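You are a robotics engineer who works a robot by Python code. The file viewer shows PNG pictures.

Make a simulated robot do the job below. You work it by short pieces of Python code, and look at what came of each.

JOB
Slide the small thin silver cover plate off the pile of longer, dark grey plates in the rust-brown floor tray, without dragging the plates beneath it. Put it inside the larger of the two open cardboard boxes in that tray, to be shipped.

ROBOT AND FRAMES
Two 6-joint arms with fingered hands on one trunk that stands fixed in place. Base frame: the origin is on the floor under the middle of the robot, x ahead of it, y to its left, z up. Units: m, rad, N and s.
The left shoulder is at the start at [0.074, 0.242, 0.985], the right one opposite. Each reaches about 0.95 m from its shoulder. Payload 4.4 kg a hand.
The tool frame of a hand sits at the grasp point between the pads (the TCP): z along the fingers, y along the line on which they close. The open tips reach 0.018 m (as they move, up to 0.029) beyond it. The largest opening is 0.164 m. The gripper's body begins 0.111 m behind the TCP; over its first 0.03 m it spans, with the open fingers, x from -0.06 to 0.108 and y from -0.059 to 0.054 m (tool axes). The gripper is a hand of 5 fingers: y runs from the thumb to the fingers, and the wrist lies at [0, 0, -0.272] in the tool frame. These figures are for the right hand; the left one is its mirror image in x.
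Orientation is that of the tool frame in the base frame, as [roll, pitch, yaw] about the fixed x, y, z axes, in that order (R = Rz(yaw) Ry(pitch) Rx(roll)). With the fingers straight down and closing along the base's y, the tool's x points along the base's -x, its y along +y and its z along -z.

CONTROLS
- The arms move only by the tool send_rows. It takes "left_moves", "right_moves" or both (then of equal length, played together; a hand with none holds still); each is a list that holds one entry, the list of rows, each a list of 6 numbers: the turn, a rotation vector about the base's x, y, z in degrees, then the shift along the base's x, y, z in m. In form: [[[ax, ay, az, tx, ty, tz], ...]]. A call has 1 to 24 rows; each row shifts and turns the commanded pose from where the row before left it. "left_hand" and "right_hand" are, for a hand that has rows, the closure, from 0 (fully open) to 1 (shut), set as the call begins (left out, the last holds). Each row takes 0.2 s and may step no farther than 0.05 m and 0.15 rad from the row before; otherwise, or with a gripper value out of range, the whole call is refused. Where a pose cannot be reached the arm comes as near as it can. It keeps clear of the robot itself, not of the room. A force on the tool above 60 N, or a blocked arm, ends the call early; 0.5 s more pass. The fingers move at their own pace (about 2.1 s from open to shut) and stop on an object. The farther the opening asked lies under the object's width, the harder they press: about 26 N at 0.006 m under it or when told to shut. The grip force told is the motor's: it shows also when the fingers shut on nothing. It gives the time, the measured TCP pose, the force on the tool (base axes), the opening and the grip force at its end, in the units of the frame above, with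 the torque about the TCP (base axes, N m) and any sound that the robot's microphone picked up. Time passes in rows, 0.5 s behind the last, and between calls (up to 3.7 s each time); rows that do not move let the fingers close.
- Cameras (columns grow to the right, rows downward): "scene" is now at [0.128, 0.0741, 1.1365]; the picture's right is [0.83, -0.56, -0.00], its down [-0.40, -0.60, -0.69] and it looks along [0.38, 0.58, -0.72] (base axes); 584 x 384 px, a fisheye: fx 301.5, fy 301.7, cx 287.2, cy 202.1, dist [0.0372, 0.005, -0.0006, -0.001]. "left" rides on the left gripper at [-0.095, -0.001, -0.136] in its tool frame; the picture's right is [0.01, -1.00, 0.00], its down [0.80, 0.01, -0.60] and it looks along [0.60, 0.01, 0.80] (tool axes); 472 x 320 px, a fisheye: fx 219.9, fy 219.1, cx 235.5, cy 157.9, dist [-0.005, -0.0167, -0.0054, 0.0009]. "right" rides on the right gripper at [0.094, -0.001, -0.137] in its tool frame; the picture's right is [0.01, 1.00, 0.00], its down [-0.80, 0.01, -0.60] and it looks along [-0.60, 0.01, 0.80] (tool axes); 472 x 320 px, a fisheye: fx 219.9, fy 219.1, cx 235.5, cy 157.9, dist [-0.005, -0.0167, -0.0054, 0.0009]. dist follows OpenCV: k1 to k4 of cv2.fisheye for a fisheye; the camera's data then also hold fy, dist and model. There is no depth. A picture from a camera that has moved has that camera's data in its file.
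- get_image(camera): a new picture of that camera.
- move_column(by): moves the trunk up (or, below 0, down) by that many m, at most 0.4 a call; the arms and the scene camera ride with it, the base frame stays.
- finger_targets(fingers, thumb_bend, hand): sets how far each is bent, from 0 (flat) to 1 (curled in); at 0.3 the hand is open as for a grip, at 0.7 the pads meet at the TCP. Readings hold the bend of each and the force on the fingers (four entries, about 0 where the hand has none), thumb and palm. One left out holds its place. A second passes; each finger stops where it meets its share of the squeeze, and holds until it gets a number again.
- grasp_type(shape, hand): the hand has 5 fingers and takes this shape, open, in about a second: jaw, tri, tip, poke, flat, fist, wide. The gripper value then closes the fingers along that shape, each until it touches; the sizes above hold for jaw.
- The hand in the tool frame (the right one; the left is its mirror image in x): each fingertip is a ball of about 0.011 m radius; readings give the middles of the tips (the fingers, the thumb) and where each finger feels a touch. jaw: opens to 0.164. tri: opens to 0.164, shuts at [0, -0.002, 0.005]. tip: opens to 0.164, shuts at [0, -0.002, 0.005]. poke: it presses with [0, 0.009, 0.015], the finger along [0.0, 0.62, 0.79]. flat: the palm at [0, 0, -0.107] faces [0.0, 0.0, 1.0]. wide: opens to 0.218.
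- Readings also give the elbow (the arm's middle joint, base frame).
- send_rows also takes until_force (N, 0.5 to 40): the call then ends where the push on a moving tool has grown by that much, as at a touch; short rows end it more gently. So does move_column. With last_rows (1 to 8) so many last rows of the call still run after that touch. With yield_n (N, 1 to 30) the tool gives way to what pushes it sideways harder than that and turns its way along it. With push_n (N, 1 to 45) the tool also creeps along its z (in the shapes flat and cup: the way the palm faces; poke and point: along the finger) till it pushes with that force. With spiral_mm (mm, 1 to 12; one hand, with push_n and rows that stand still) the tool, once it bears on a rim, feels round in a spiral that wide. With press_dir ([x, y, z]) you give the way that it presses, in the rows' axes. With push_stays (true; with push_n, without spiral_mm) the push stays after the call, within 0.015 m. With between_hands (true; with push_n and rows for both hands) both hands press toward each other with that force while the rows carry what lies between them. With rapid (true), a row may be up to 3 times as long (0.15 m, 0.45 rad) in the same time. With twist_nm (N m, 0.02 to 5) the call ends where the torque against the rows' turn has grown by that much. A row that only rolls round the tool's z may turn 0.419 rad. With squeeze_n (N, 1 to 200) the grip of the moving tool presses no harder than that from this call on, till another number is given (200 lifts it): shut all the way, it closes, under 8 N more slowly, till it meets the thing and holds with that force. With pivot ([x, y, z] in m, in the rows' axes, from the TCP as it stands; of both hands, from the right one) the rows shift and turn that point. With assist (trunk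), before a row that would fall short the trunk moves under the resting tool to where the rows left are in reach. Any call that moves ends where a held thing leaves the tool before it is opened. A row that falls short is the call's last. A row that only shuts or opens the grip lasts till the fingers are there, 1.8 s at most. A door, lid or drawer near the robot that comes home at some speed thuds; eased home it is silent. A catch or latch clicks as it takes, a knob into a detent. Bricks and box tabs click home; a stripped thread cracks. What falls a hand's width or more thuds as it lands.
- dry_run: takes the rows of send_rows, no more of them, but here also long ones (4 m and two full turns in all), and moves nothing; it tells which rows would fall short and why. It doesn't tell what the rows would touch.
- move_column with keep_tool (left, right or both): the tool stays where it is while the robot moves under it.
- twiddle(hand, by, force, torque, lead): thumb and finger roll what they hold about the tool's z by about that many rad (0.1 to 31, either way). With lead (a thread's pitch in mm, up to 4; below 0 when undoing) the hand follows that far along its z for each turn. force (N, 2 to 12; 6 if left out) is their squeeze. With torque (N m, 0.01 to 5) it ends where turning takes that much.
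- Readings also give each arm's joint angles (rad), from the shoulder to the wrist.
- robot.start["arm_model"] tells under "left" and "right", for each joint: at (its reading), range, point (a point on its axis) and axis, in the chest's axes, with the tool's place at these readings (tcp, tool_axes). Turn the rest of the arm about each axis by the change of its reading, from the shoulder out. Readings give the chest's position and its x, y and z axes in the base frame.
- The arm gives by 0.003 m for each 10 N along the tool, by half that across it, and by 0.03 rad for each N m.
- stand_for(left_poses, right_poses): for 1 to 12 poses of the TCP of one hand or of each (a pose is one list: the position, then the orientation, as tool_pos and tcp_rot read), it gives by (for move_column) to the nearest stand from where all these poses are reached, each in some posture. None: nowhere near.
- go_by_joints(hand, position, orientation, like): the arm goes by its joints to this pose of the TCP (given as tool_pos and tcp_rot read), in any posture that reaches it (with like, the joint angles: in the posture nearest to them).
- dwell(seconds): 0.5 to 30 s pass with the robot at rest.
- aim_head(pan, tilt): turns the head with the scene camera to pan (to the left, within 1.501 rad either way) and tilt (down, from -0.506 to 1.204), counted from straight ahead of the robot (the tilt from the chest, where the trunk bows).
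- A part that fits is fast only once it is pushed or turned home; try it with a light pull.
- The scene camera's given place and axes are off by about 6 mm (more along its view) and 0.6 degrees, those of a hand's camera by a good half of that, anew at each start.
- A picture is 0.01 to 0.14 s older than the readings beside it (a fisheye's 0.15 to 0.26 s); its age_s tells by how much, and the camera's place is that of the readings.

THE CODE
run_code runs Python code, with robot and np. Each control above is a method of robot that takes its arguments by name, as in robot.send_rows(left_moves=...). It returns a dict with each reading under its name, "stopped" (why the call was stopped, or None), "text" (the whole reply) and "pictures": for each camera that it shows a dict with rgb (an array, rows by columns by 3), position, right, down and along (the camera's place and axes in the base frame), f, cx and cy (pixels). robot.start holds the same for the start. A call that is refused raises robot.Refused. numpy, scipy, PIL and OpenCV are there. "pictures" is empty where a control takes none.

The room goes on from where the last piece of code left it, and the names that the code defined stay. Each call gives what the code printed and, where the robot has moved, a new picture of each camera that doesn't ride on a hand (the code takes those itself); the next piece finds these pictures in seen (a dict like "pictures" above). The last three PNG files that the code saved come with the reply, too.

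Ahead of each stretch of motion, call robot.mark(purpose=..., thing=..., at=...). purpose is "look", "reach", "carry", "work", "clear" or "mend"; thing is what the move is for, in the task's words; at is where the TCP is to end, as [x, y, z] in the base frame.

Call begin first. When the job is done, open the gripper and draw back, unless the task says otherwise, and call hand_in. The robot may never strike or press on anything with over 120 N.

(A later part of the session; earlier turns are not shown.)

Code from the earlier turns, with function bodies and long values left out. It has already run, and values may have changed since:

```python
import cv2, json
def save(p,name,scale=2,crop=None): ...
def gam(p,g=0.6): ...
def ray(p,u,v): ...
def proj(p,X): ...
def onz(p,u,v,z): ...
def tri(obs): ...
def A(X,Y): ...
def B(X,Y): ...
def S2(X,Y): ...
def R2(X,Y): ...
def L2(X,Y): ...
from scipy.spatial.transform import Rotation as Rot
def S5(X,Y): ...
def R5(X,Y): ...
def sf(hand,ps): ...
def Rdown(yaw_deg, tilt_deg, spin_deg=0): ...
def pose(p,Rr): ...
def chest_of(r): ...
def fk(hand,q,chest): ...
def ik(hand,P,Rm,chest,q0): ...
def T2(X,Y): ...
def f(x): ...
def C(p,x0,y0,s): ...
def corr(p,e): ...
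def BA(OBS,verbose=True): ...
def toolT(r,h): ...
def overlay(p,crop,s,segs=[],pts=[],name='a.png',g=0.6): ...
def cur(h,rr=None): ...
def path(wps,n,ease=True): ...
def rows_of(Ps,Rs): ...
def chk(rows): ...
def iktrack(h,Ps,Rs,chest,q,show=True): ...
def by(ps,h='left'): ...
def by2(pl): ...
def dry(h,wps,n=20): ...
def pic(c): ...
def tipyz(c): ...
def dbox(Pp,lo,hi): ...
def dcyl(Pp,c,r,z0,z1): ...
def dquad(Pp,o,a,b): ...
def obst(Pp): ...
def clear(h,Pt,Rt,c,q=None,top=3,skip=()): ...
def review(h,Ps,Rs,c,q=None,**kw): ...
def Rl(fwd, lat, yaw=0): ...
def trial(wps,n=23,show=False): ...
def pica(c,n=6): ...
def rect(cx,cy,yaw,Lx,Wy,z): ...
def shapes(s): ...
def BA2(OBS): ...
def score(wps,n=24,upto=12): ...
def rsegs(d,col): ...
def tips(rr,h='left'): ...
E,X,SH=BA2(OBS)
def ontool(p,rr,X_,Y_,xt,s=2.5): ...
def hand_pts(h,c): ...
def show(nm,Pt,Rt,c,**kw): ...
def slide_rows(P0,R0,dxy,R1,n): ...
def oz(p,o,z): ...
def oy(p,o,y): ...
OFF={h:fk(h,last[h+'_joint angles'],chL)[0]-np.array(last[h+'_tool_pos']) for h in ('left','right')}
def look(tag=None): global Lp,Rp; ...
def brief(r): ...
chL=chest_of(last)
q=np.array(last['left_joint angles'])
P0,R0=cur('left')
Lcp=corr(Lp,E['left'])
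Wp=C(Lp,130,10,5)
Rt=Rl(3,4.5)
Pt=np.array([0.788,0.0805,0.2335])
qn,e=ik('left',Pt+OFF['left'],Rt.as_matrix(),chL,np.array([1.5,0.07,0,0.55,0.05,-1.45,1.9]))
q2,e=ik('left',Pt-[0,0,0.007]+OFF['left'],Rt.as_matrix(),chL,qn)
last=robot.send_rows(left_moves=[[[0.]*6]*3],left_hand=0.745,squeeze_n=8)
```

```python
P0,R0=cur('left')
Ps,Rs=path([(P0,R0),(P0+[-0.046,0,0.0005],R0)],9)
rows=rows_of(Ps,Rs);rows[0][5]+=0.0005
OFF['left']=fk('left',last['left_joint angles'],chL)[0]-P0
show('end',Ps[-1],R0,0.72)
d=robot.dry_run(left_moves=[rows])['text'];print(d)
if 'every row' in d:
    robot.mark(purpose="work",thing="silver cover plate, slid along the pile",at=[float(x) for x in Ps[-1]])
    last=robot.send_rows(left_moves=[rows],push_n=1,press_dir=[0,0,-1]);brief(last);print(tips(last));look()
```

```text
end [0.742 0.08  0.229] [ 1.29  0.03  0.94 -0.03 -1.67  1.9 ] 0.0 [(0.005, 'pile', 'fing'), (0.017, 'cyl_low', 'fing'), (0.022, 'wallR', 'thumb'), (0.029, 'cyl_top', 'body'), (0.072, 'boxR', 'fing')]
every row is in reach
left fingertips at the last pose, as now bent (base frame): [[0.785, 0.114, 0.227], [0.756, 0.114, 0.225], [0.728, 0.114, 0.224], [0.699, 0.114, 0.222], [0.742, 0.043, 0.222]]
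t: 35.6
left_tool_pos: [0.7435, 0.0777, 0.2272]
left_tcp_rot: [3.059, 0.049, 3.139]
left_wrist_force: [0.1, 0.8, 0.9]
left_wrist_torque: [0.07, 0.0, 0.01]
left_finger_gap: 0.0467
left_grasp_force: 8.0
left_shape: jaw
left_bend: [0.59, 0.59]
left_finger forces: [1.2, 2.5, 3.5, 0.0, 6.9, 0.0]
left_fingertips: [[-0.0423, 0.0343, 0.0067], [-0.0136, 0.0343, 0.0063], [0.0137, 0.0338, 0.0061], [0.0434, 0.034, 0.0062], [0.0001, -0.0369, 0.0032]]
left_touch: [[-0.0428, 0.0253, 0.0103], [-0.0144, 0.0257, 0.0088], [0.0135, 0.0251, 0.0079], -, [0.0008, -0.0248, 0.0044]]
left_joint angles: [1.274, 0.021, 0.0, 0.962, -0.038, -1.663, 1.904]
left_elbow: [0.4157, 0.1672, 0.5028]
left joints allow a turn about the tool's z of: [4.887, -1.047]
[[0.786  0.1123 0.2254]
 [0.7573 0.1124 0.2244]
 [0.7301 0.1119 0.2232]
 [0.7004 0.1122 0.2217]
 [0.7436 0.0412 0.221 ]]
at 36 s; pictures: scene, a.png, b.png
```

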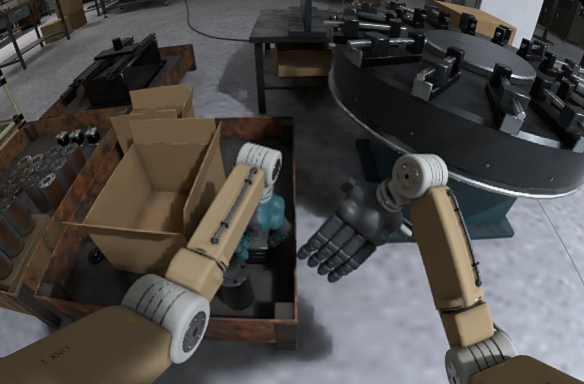

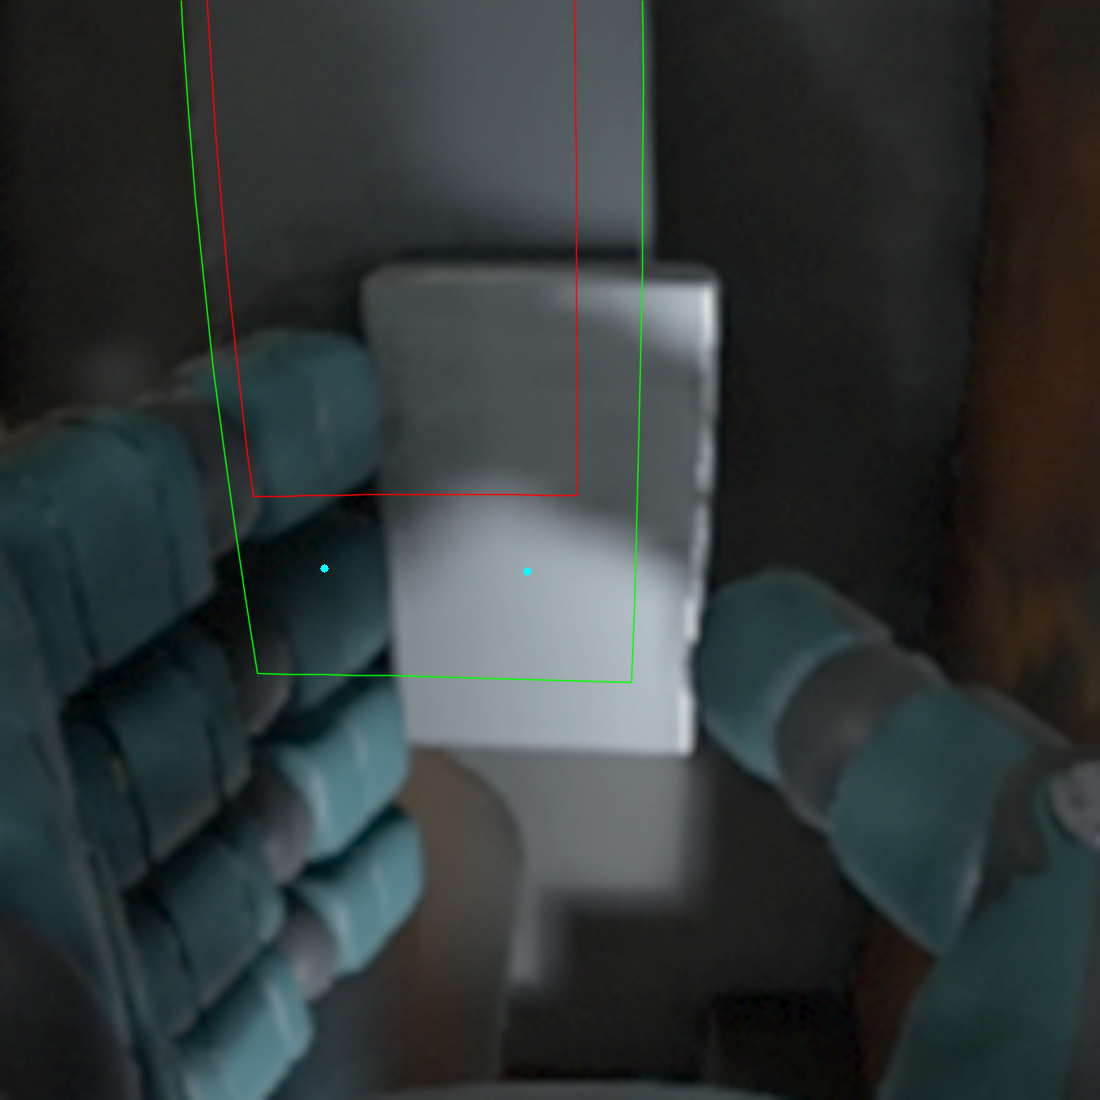

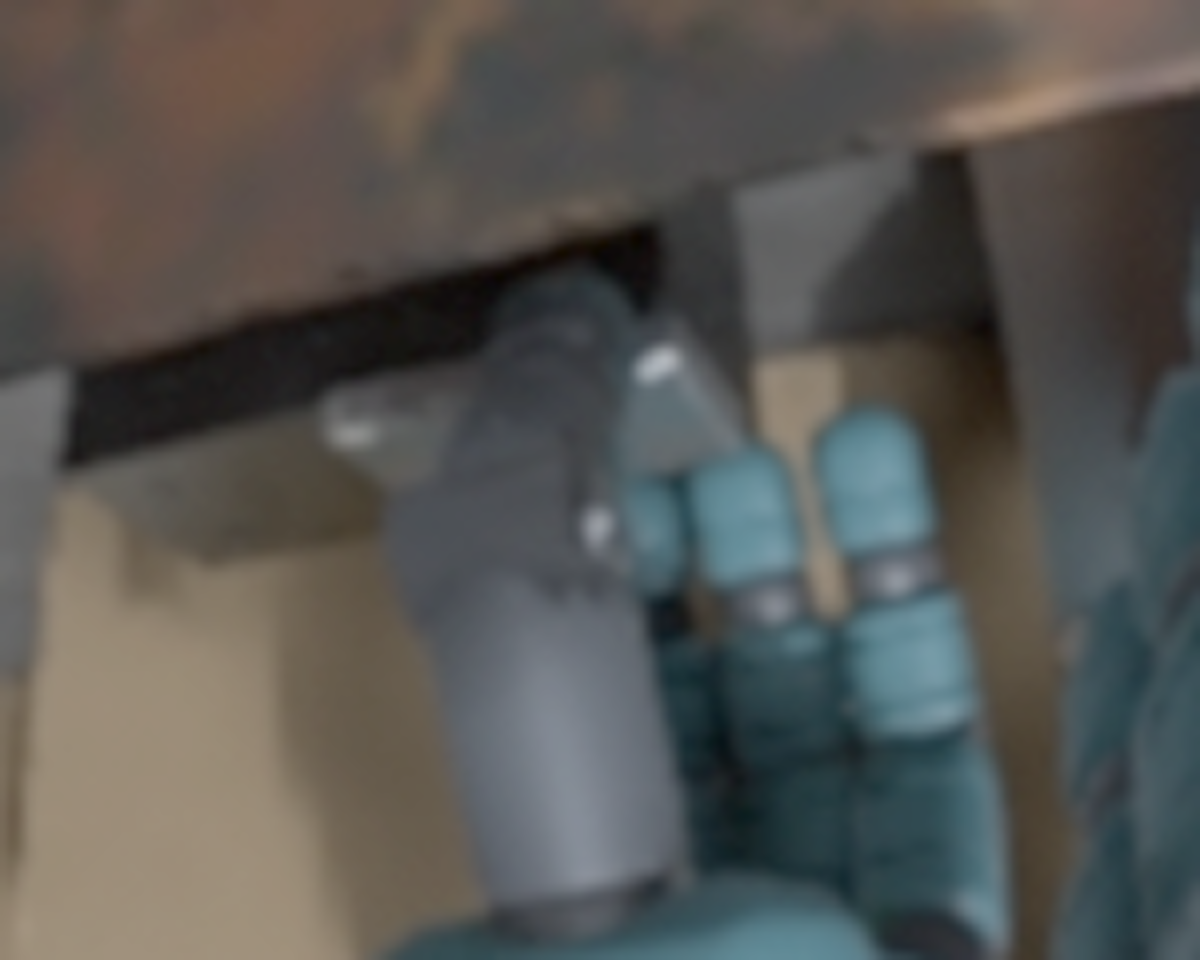

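```python
P0,R0=cur('left');OFF['left']=fk('left',last['left_joint angles'],chL)[0]-P0
Lcp=corr(Lp,E['left']);Wp=C(Lp,130,10,5)
cs=np.array([oz(Lcp,Wp(*px),0.2212) for px in [(365,283),(719,283),(408,745),(695,753)]]);print(cs,cs.mean(0))
FG=np.array([0,0.0345,0.006]);Rg=Rl(0,8)
f0=P0+R0.apply(FG);print(f0)
f1=np.array([cs.mean(0)[0]-0.0005,f0[1],0.2255]);Pg=f1-Rg.apply(FG)
show('grip',Pg-[0,0,0.002],Rg,0.72)
for p,yaw in [((0.716,0.058),-22),((0.714,0.060),-28),((0.712,0.058),-32)]:
    show(('end',yaw),np.array([p[0],p[1],Pg[2]-0.002]),Rl(0,8,yaw),0.72)
Ps,Rs=path([(P0,R0),(Pg,Rg)],5)
rows=[[0,0,0,0,0,0.0]]+rows_of(Ps,Rs)+[[0,0,0,0,0,-0.0009]]*5
d=robot.dry_run(left_moves=[rows])['text'];print(d)
```

```text
[[0.8014 0.103  0.2212]
 [0.8014 0.0532 0.2212]
 [0.7219 0.102  0.2212]
 [0.722  0.0526 0.2212]] [0.7617 0.0777 0.2212]
[0.7437 0.1126 0.2241]
grip [0.761 0.078 0.225] [ 1.45  0.03  0.64 -0.03 -1.58  1.93] 0.0 [(0.002, 'pile', 'fing'), (0.014, 'wallR', 'thumb'), (0.038, 'cyl_low', 'fing'), (0.054, 'cyl_top', 'body'), (0.075, 'boxR', 'fing')]
('end', -22) [0.716 0.058 0.225] [ 1.22 -0.06  1.04 -0.15 -1.72  1.54] 0.0 [(0.002, 'pile', 'fing'), (0.003, 'wallR', 'thumb'), (0.015, 'cyl_low', 'fing'), (0.025, 'cyl_top', 'body'), (0.089, 'boxR', 'fing')]
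('end', -28) [0.714 0.06  0.225] [ 1.2  -0.06  1.08 -0.16 -1.72  1.43] 0.0 [(0.002, 'pile', 'fing'), (0.007, 'wallR', 'thumb'), (0.017, 'cyl_low', 'fing'), (0.026, 'cyl_top', 'body'), (0.085, 'boxR', 'fing')]
('end', -32) [0.712 0.058 0.225] [ 1.19 -0.07  1.1  -0.16 -1.72  1.36] 0.0 [(0.002, 'pile', 'fing'), (0.007, 'wallR', 'thumb'), (0.019, 'cyl_low', 'fing'), (0.026, 'cyl_top', 'body'), (0.086, 'boxR', 'fing')]
every row is in reach
left fingertips at the last pose, as now bent (base frame): [[0.803, 0.113, 0.222], [0.774, 0.113, 0.222], [0.746, 0.113, 0.222], [0.717, 0.113, 0.222], [0.759, 0.043, 0.215]]
at 36 s; pictures: scene
```

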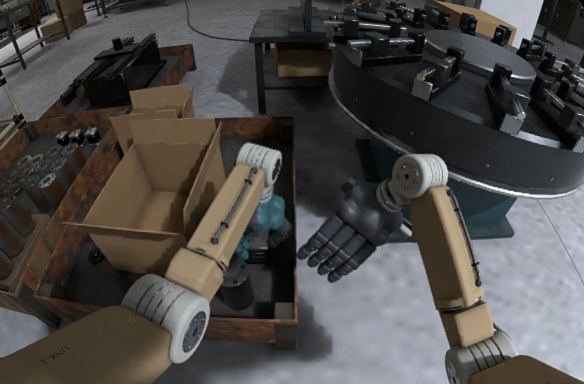

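```python
Rg=Rl(0,7);f1=np.array([0.7617,f0[1],0.2257]);Pg=f1-Rg.apply(FG)
Ps,Rs=path([(P0+[0,0,0.002],R0),(Pg,Rg)],4)
rows=[[0,0,0,0,0,0.002]]+rows_of(Ps,Rs)+[[0,0,0,0,0,-0.0009]]*7
robot.mark(purpose="reach",thing="silver cover plate, middle of its edges",at=[float(x) for x in Pg-[0,0,0.002]])
last=robot.send_rows(left_moves=[rows],left_hand=0.655,until_force=2.5);brief(last);print(tips(last));look()
```

```text
t: 38.4
left_tool_pos: [0.7614, 0.0789, 0.224]
left_tcp_rot: [3.022, 0.001, 3.139]
left_wrist_force: [-0.4, -0.2, 1.9]
left_wrist_torque: [0.09, -0.02, 0.03]
left_finger_gap: 0.0561
left_grasp_force: 0.0
left_shape: jaw
left_bend: [0.56, 0.56]
left_finger forces: [0.7, 0.6, 0.4, 0.1, 0.0, 0.1]
left_fingertips: [[-0.0431, 0.0393, 0.0053], [-0.0138, 0.0387, 0.0059], [0.0138, 0.0391, 0.0061], [0.0429, 0.0393, 0.0064], [0.0001, -0.0424, 0.0027]]
left_touch: [[-0.0429, 0.0432, 0.0193], [-0.0154, 0.0434, 0.0189], [0.0134, 0.0428, 0.0192], -, -]
left_joint angles: [1.428, 0.04, 0.0, 0.668, -0.016, -1.576, 1.92]
left_elbow: [0.4487, 0.1515, 0.5403]
left joints allow a turn about the tool's z of: [4.887, -1.047]
stopped in row 11 (left hand): the force on the tool changed by as much as was asked; the commanded pose now lies on the row's line, as far along as the tool got
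[[0.8046 0.1184 0.2235]
 [0.7753 0.118  0.2228]
 [0.7477 0.1185 0.2226]
 [0.7186 0.1188 0.2223]
 [0.7612 0.0371 0.2163]]
at 38 s; pictures: scene, a.png, b.png
```

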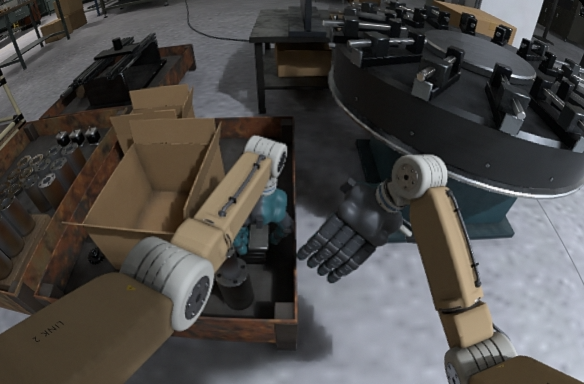

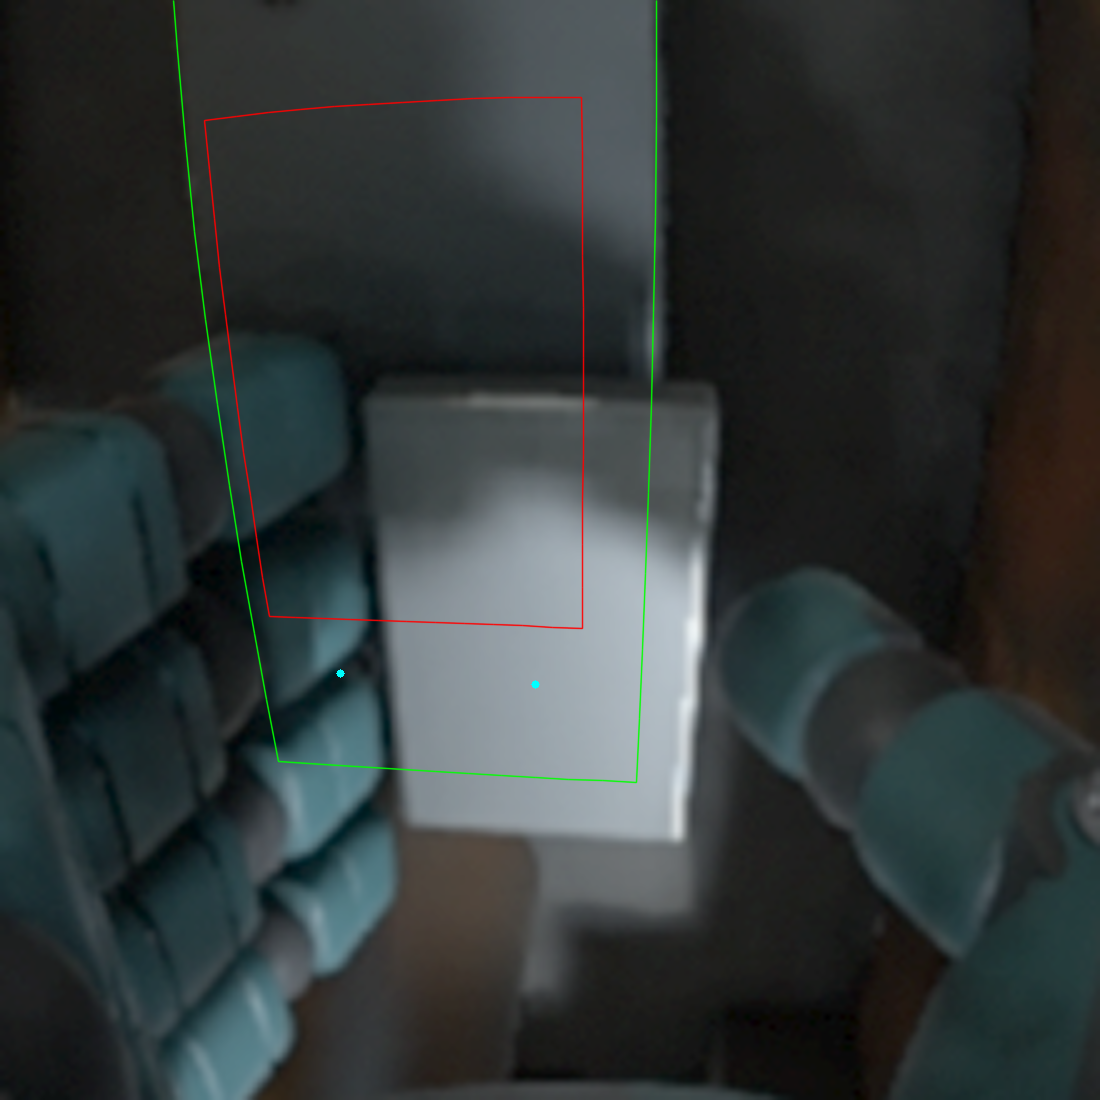

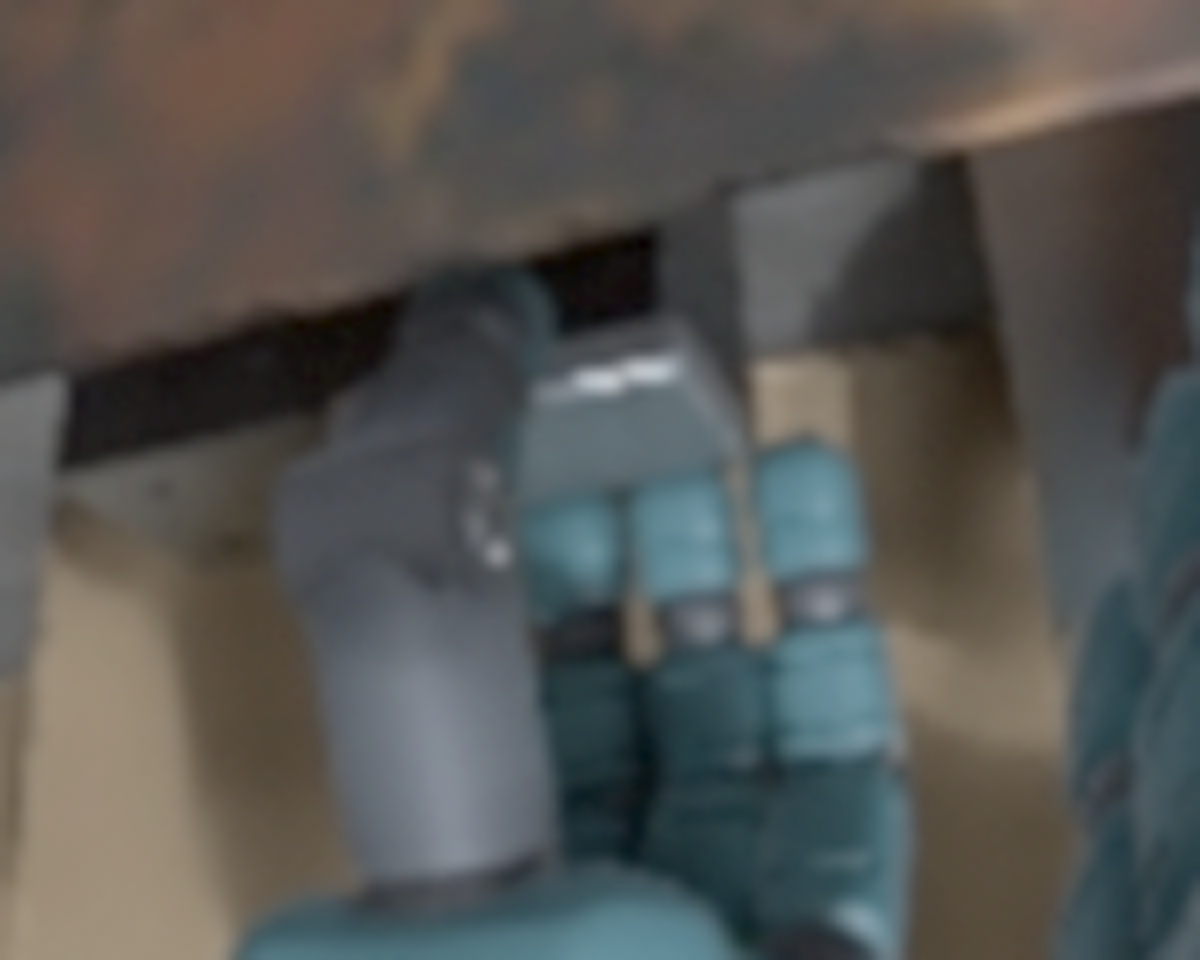

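```python
last=robot.send_rows(left_moves=[[[0,0,0,0,0,0.0009]]+[[0.]*6]*3],left_hand=0.765,squeeze_n=20);brief(last);print(tips(last));look();Lgrip=Lp
```

```text
t: 39.9
left_tool_pos: [0.7605, 0.0791, 0.2245]
left_tcp_rot: [3.018, 0.0, 3.142]
left_wrist_force: [-1.0, 0.7, 2.7]
left_mean force: [-0.61, 1.07, 2.29]
left_wrist_torque: [0.15, -0.06, 0.04]
left_finger_gap: 0.0464
left_grasp_force: 20.2
left_shape: jaw
left_bend: [0.59, 0.59]
left_finger forces: [4.4, 7.2, 10.7, 0.3, 18.8, 0.0]
left_fingertips: [[-0.0432, 0.0343, 0.0067], [-0.0139, 0.0352, 0.0061], [0.0141, 0.0353, 0.0065], [0.0426, 0.0338, 0.0058], [-0.0001, -0.0366, 0.0025]]
left_touch: [[-0.0427, 0.028, 0.0094], [-0.0143, 0.0278, 0.0084], [0.0146, 0.0269, 0.0069], -, [-0.0002, -0.025, 0.0041]]
left_joint angles: [1.431, 0.04, 0.0, 0.663, -0.019, -1.576, 1.922]
left_elbow: [0.4487, 0.1543, 0.5422]
left joints allow a turn about the tool's z of: [4.887, -1.047]
[[0.8037 0.114  0.2221]
 [0.7744 0.1148 0.2228]
 [0.7464 0.1149 0.2224]
 [0.7179 0.1133 0.2229]
 [0.7606 0.0431 0.2175]]
at 40 s; pictures: scene, a.png, b.png
```

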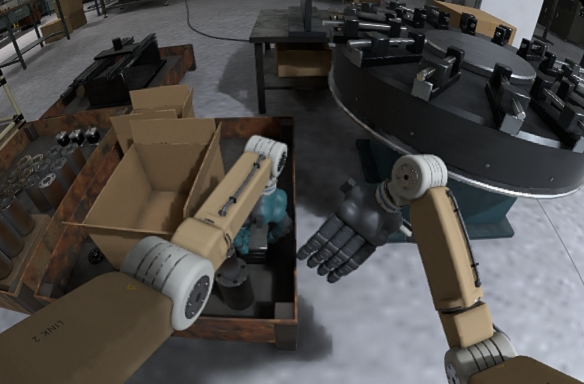

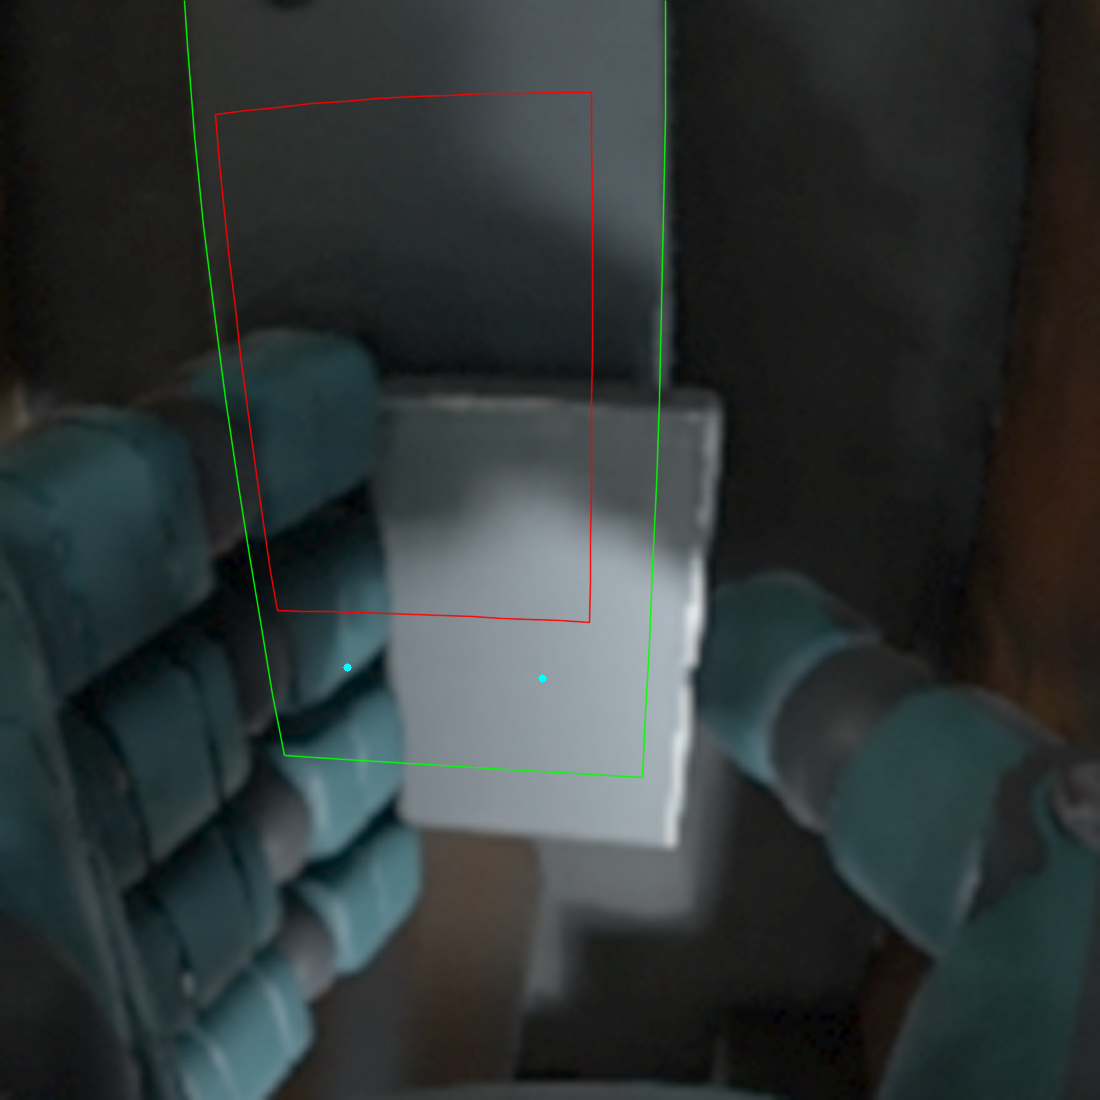

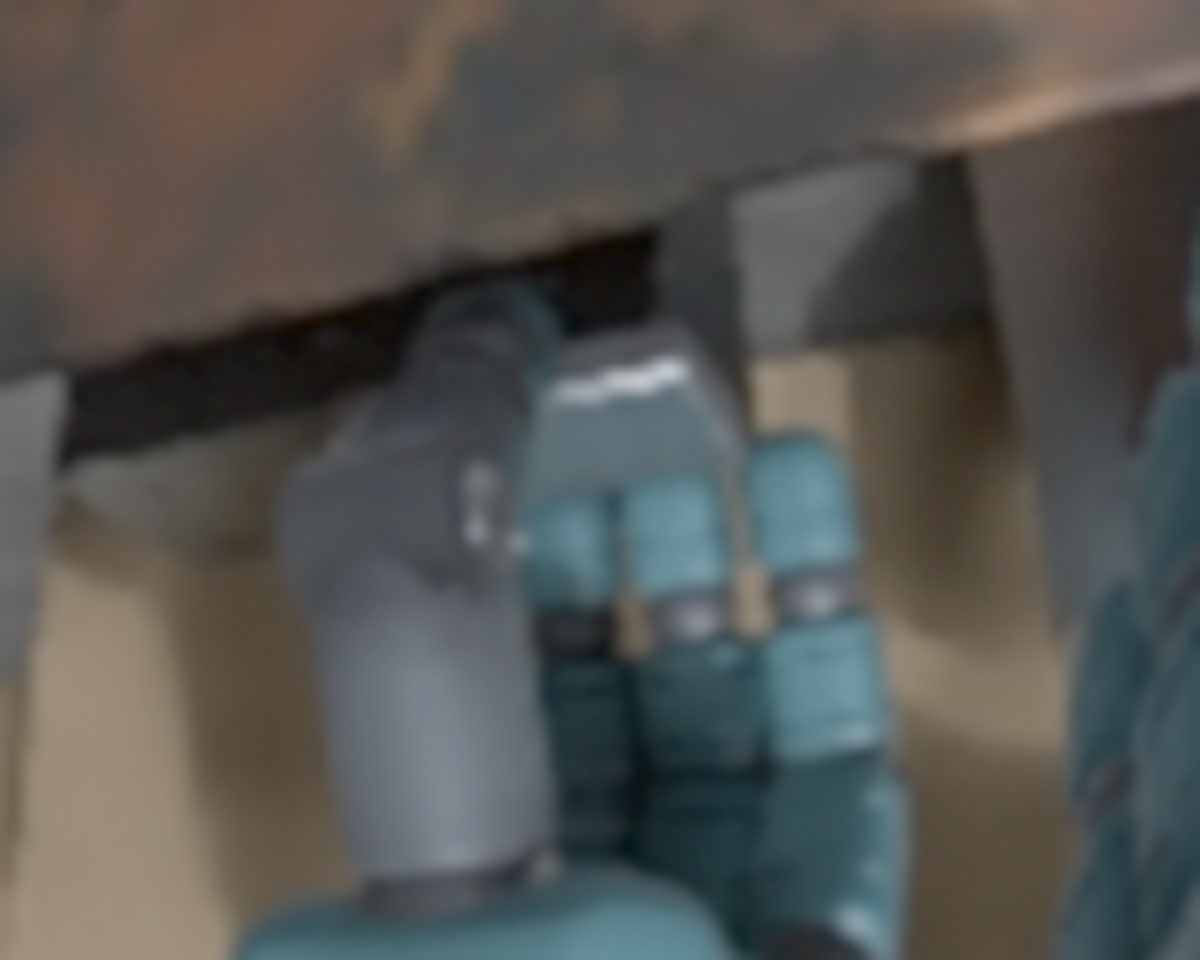

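```python
robot.mark(purpose="work",thing="silver cover plate, slid off the pile",at=[0.7605,0.079,0.226])
last=robot.send_rows(left_moves=[[[0,0,0,0,0,0.0016]]+[[0.]*6]*2]);brief(last);La=pica('left')
last=robot.dwell(seconds=1.5);brief(last);look()
def shift(p1,p2,crop):
    x0,y0,x1,y1=crop;a,b=[cv2.cvtColor(p['rgb'][y0:y1,x0:x1],cv2.COLOR_RGB2GRAY).astype(np.float32) for p in (p1,p2)]
    w=np.eye(2,3,dtype=np.float32)
    try: cv2.findTransformECC(a,b,w,cv2.MOTION_TRANSLATION,(3,100,1e-6),None,3)
    except Exception as e: return None
    return w[:,2]
for crop in [(250,160,280,188),(205,80,245,100),(255,80,285,105)]: print(shift(Lgrip,La,crop),shift(La,Lp,crop))
```

```text
t: 41.4
left_tool_pos: [0.7606, 0.0804, 0.2259]
left_tcp_rot: [3.023, 0.0, 3.14]
left_wrist_force: [-0.5, -0.4, -1.3]
left_mean force: [-0.32, -0.16, -0.84]
left_wrist_torque: [0.01, 0.01, 0.0]
left_finger_gap: 0.0464
left_grasp_force: 19.5
left_shape: jaw
left_bend: [0.59, 0.59]
left_finger forces: [3.6, 6.1, 9.8, 0.3, 19.8, 0.1]
left_fingertips: [[-0.0434, 0.0341, 0.0059], [-0.0142, 0.0346, 0.0056], [0.014, 0.0339, 0.0053], [0.0426, 0.0338, 0.0058], [-0.0001, -0.0366, 0.0025]]
left_touch: [[-0.0428, 0.0256, 0.006], [-0.0142, 0.0246, 0.0061], [0.0142, 0.0261, 0.0059], -, [0.0001, -0.0254, 0.0036]]
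left_joint angles: [1.422, 0.042, 0.0, 0.688, -0.014, -1.59, 1.916]
left_elbow: [0.4477, 0.1589, 0.5419]
left joints allow a turn about the tool's z of: [4.887, -1.047]
t: 42.9
left_tool_pos: [0.7605, 0.0804, 0.2258]
left_tcp_rot: [3.023, -0.001, 3.14]
left_wrist_force: [0.2, -0.2, -1.7]
left_mean force: [0.07, -0.19, -1.2]
left_wrist_torque: [0.0, 0.0, 0.01]
left_finger_gap: 0.0464
left_grasp_force: 19.9
left_shape: jaw
left_bend: [0.59, 0.59]
left_finger forces: [3.6, 6.1, 9.8, 0.2, 19.9, 0.1]
left_fingertips: [[-0.0434, 0.0341, 0.0059], [-0.0142, 0.0346, 0.0056], [0.014, 0.0339, 0.0053], [0.0426, 0.0338, 0.0058], [-0.0001, -0.0366, 0.0025]]
left_touch: [[-0.0434, 0.025, 0.0063], [-0.0134, 0.0248, 0.0063], [0.0137, 0.0265, 0.0057], -, [-0.0003, -0.0245, 0.0033]]
left_joint angles: [1.422, 0.042, 0.0, 0.686, -0.014, -1.59, 1.918]
left_elbow: [0.4477, 0.1589, 0.5419]
[0.0355 0.2963] [ 0.0011 -0.0214]
[-0.2706  0.6616] [-0.1669  0.065 ]
[-0.1277  0.1231] [ 0.0174 -0.051 ]
at 43 s; pictures: scene, a.png, b.png
```

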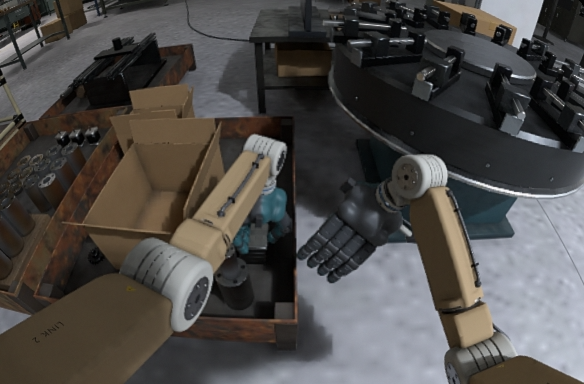

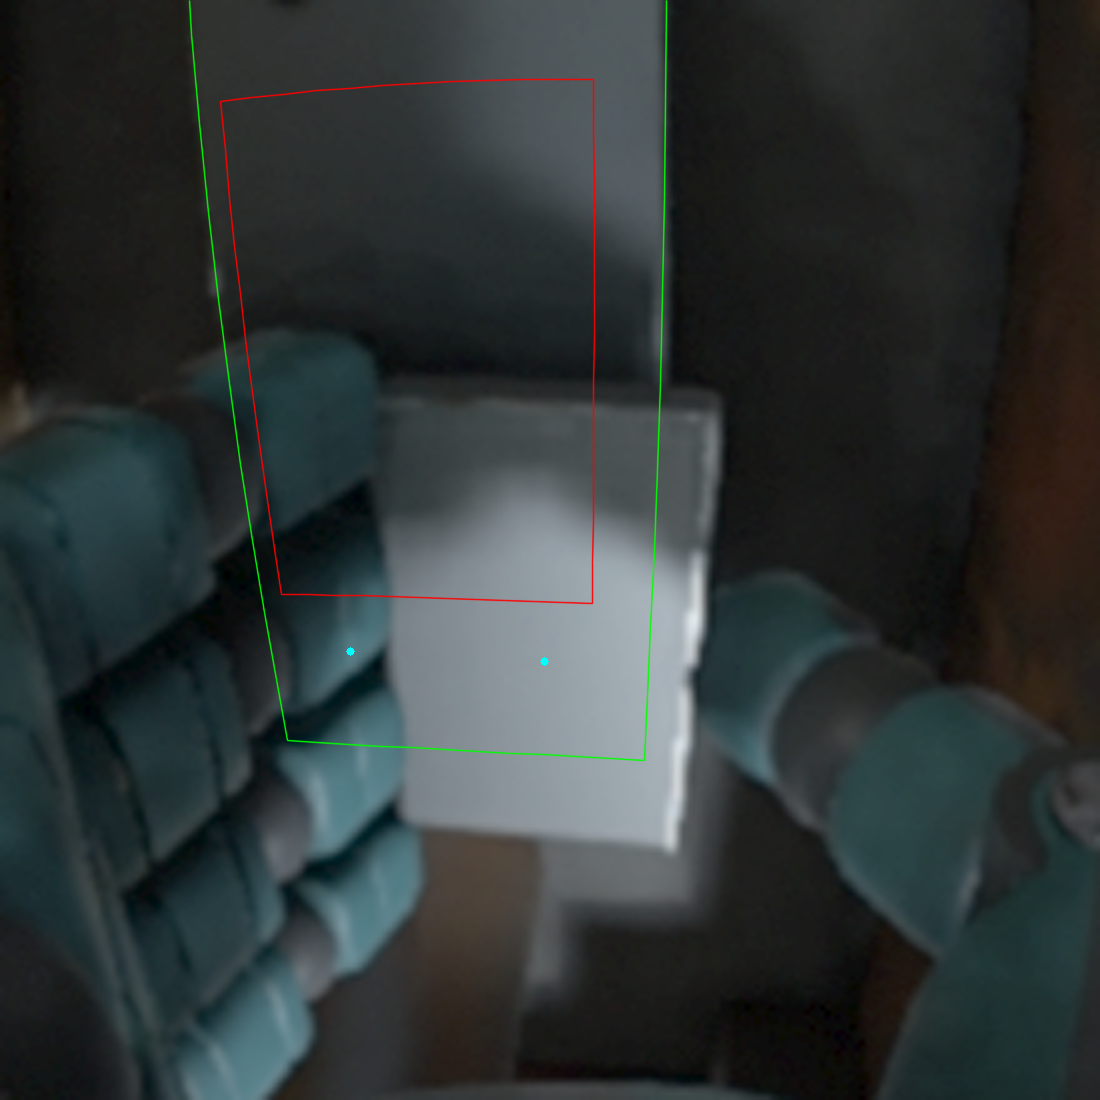

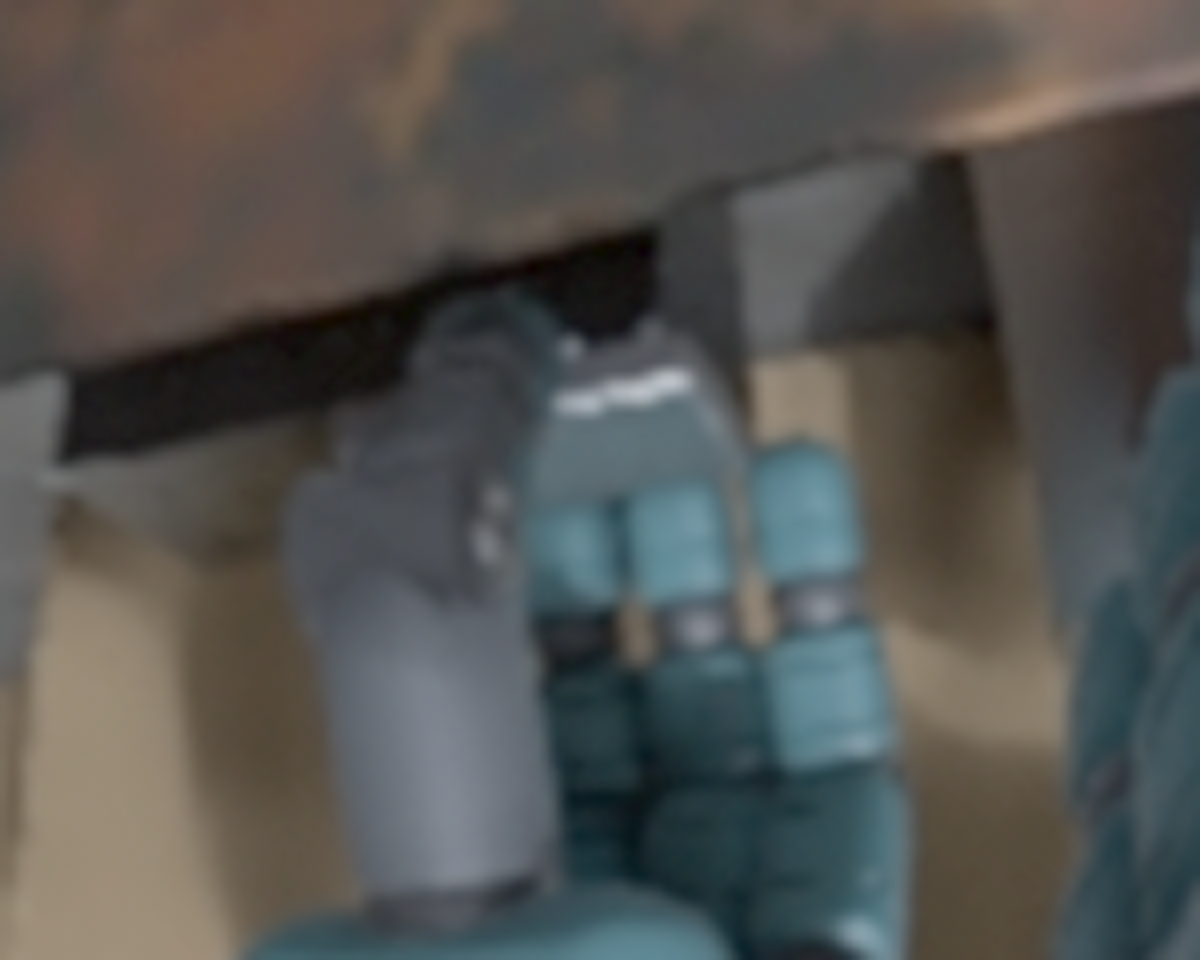

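```python
chL=chest_of(last);P0,R0=cur('left');OFF['left']=fk('left',last['left_joint angles'],chL)[0]-P0
Rz=lambda a:Rot.from_euler('z',a,degrees=True)
zz=P0[2]-0.001
PsA,RsA=path([(P0,R0),(np.array([0.740,0.0725,zz]),Rz(-17)*R0),(np.array([0.712,0.059,zz]),Rz(-36)*R0)],13)
review('left',PsA,RsA,0.72,top=3,skip=('pile',))
rowsA=rows_of(PsA,RsA);print(chk(rowsA))
print(robot.dry_run(left_moves=[rowsA+[[0,0,-6,-0.006,-0.005,0],[0,0,0,0,0,0.03],[0,0,0,0,0,0.03]]])['text'])
qb=np.array([1.3,0.4,0,0.7,0.3,-1.2,1.9]);res=[]
for t in (10,14,18,22,26,30):
  for x in np.arange(0.76,0.881,0.01):
    for y in (0.34,0.37):
      Rr=Rl(t,0,-3);z=0.135+0.019*np.cos(np.radians(t))+0.05*np.sin(np.radians(t))
      Pp=np.array([x,y,z]);qq,e=ik('left',Pp+OFF['left'],Rr.as_matrix(),chL,qb)
      if e<1e-4 and qq[3]>0.45:
          c=clear('left',Pp,Rr,0.62,qq,top=2,skip=('boxfloor',));res.append((c[0][0],t,round(x,2),y,round(z,3),round(qq[3],2),c))
for r_ in sorted(res,reverse=True)[:10]: print(r_)
```

```text
0 [0.76  0.08  0.226] [ 1.43  0.05  0.67 -0.   -1.59  1.92] 0.0 [(0.018, 'wallR', 'thumb'), (0.037, 'cyl_low', 'fing'), (0.052, 'cyl_top', 'body')]
1 [0.759 0.08  0.226] [ 1.42  0.04  0.69 -0.01 -1.59  1.89] 0.0 [(0.018, 'wallR', 'thumb'), (0.037, 'cyl_low', 'fing'), (0.051, 'cyl_top', 'body')]
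2 [0.757 0.079 0.226] [ 1.4   0.04  0.72 -0.02 -1.61  1.86] 0.0 [(0.017, 'wallR', 'thumb'), (0.037, 'cyl_low', 'fing'), (0.05, 'cyl_top', 'body')]
3 [0.754 0.078 0.225] [ 1.38  0.03  0.76 -0.03 -1.62  1.82] 0.0 [(0.016, 'wallR', 'thumb'), (0.036, 'cyl_low', 'fing'), (0.048, 'cyl_top', 'body')]
4 [0.75  0.077 0.225] [ 1.36  0.03  0.8  -0.04 -1.63  1.76] 0.0 [(0.016, 'wallR', 'thumb'), (0.036, 'cyl_low', 'fing'), (0.046, 'cyl_top', 'body')]
5 [0.746 0.075 0.225] [ 1.34  0.02  0.84 -0.05 -1.65  1.7 ] 0.0 [(0.015, 'wallR', 'thumb'), (0.034, 'cyl_low', 'fing'), (0.044, 'cyl_top', 'body')]
6 [0.741 0.073 0.225] [ 1.31  0.01  0.89 -0.06 -1.66  1.64] 0.0 [(0.014, 'wallR', 'thumb'), (0.033, 'cyl_low', 'fing'), (0.042, 'cyl_top', 'body')]
7 [0.736 0.071 0.225] [ 1.29 -0.    0.93 -0.07 -1.67  1.57] 0.0 [(0.014, 'wallR', 'thumb'), (0.031, 'cyl_low', 'fing'), (0.039, 'cyl_top', 'body')]
8 [0.731 0.068 0.225] [ 1.26 -0.01  0.98 -0.09 -1.68  1.51] 0.0 [(0.013, 'wallR', 'thumb'), (0.029, 'cyl_low', 'fing'), (0.036, 'cyl_top', 'body')]
9 [0.726 0.066 0.225] [ 1.24 -0.02  1.02 -0.1  -1.69  1.44] 0.0 [(0.012, 'wallR', 'thumb'), (0.027, 'cyl_low', 'fing'), (0.033, 'cyl_top', 'body')]
10 [0.721 0.064 0.225] [ 1.22 -0.03  1.05 -0.11 -1.7   1.39] 0.0 [(0.012, 'wallR', 'thumb'), (0.025, 'cyl_low', 'fing'), (0.031, 'cyl_top', 'body')]
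11 [0.717 0.062 0.225] [ 1.2  -0.04  1.08 -0.12 -1.71  1.34] 0.0 [(0.011, 'wallR', 'thumb'), (0.024, 'cyl_low', 'fing'), (0.029, 'cyl_top', 'body')]
12 [0.714 0.06  0.225] [ 1.19 -0.05  1.1  -0.13 -1.71  1.31] 0.0 [(0.011, 'wallR', 'thumb'), (0.023, 'cyl_low', 'fing'), (0.027, 'cyl_top', 'body')]
13 [0.712 0.059 0.225] [ 1.18 -0.05  1.11 -0.13 -1.72  1.28] 0.0 [(0.01, 'wallR', 'thumb'), (0.022, 'cyl_low', 'fing'), (0.026, 'cyl_top', 'body')]
(13, np.float64(0.0057), np.float64(0.066))
every row is in reach
left fingertips at the last pose, as now bent (base frame): [[0.761, 0.049, 0.284], [0.739, 0.068, 0.284], [0.718, 0.087, 0.284], [0.697, 0.107, 0.284], [0.682, 0.026, 0.278]]
(0.013, 14, np.float64(0.83), 0.34, np.float64(0.166), np.float64(0.47), [(0.013, 'flapN', 'forearm'), (0.03, 'boxR', 'thumb')])
(0.011, 10, np.float64(0.81), 0.34, np.float64(0.162), np.float64(0.5), [(0.011, 'flapN', 'forearm'), (0.029, 'boxR', 'thumb')])
(0.007, 18, np.float64(0.84), 0.37, np.float64(0.169), np.float64(0.48), [(0.007, 'flapN', 'forearm'), (0.044, 'boxN', 'body')])
(0.006, 14, np.float64(0.82), 0.37, np.float64(0.166), np.float64(0.52), [(0.006, 'flapN', 'forearm'), (0.034, 'boxN', 'body')])
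(0.005, 10, np.float64(0.8), 0.37, np.float64(0.162), np.float64(0.55), [(0.005, 'flapN', 'forearm'), (0.024, 'boxN', 'body')])
(0.004, 22, np.float64(0.86), 0.34, np.float64(0.171), np.float64(0.51), [(0.004, 'flapN', 'forearm'), (0.032, 'boxR', 'thumb')])
(0.003, 18, np.float64(0.84), 0.34, np.float64(0.169), np.float64(0.57), [(0.003, 'flapN', 'forearm'), (0.031, 'boxR', 'thumb')])
(0.002, 14, np.float64(0.82), 0.34, np.float64(0.166), np.float64(0.61), [(0.002, 'flapN', 'forearm'), (0.03, 'boxR', 'thumb')])
(0.001, 10, np.float64(0.8), 0.34, np.float64(0.162), np.float64(0.63), [(0.001, 'flapN', 'forearm'), (0.026, 'boxN', 'body')])
(-0.001, 26, np.float64(0.87), 0.37, np.float64(0.174), np.float64(0.48), [(-0.001, 'flapN', 'forearm'), (0.034, 'boxN', 'wrist')])
at 43 s; pictures: scene
```

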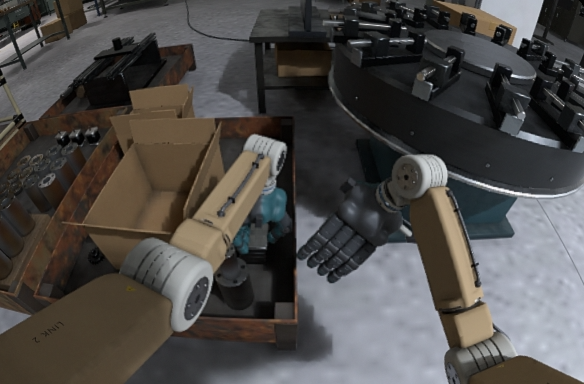

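```python
rowsA[0][5]-=0.0007
for i in range(1,len(rowsA)): rowsA[i][5]=0.0
robot.mark(purpose="work",thing="silver cover plate, slid off the pile",at=[float(x) for x in PsA[-1]])
last=robot.send_rows(left_moves=[rowsA],push_n=1,press_dir=[0,0,-1]);brief(last);print(tips(last));look()
save(gam(Lp,.6),'c.png',2.5)
```

```text
t: 46.0
left_tool_pos: [0.7116, 0.0583, 0.224]
left_tcp_rot: [3.02, 0.004, 2.511]
left_wrist_force: [-0.3, 0.4, 0.4]
left_wrist_torque: [0.01, -0.09, -0.06]
left_finger_gap: 0.0463
left_grasp_force: 20.0
left_shape: jaw
left_bend: [0.59, 0.59]
left_finger forces: [3.5, 7.6, 9.4, 0.4, 19.0, 0.0]
left_fingertips: [[-0.0434, 0.0341, 0.0059], [-0.0142, 0.0346, 0.0056], [0.014, 0.0339, 0.0053], [0.0426, 0.0338, 0.0058], [-0.0001, -0.0366, 0.0025]]
left_touch: [[-0.0432, 0.0254, 0.0057], [-0.0127, 0.0283, 0.0098], [0.0135, 0.0267, 0.0058], -, [0.0002, -0.0246, 0.0039]]
left_joint angles: [1.175, -0.061, 0.0, 1.121, -0.145, -1.705, 1.283]
left_elbow: [0.3808, 0.1507, 0.4729]
left joints allow a turn about the tool's z of: [4.189, -1.571]
[[0.767  0.0606 0.2225]
 [0.7437 0.0782 0.2227]
 [0.7205 0.0942 0.2228]
 [0.6974 0.1111 0.2222]
 [0.6905 0.0291 0.2171]]
at 46 s; pictures: scene, a.png, b.png, c.png
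```

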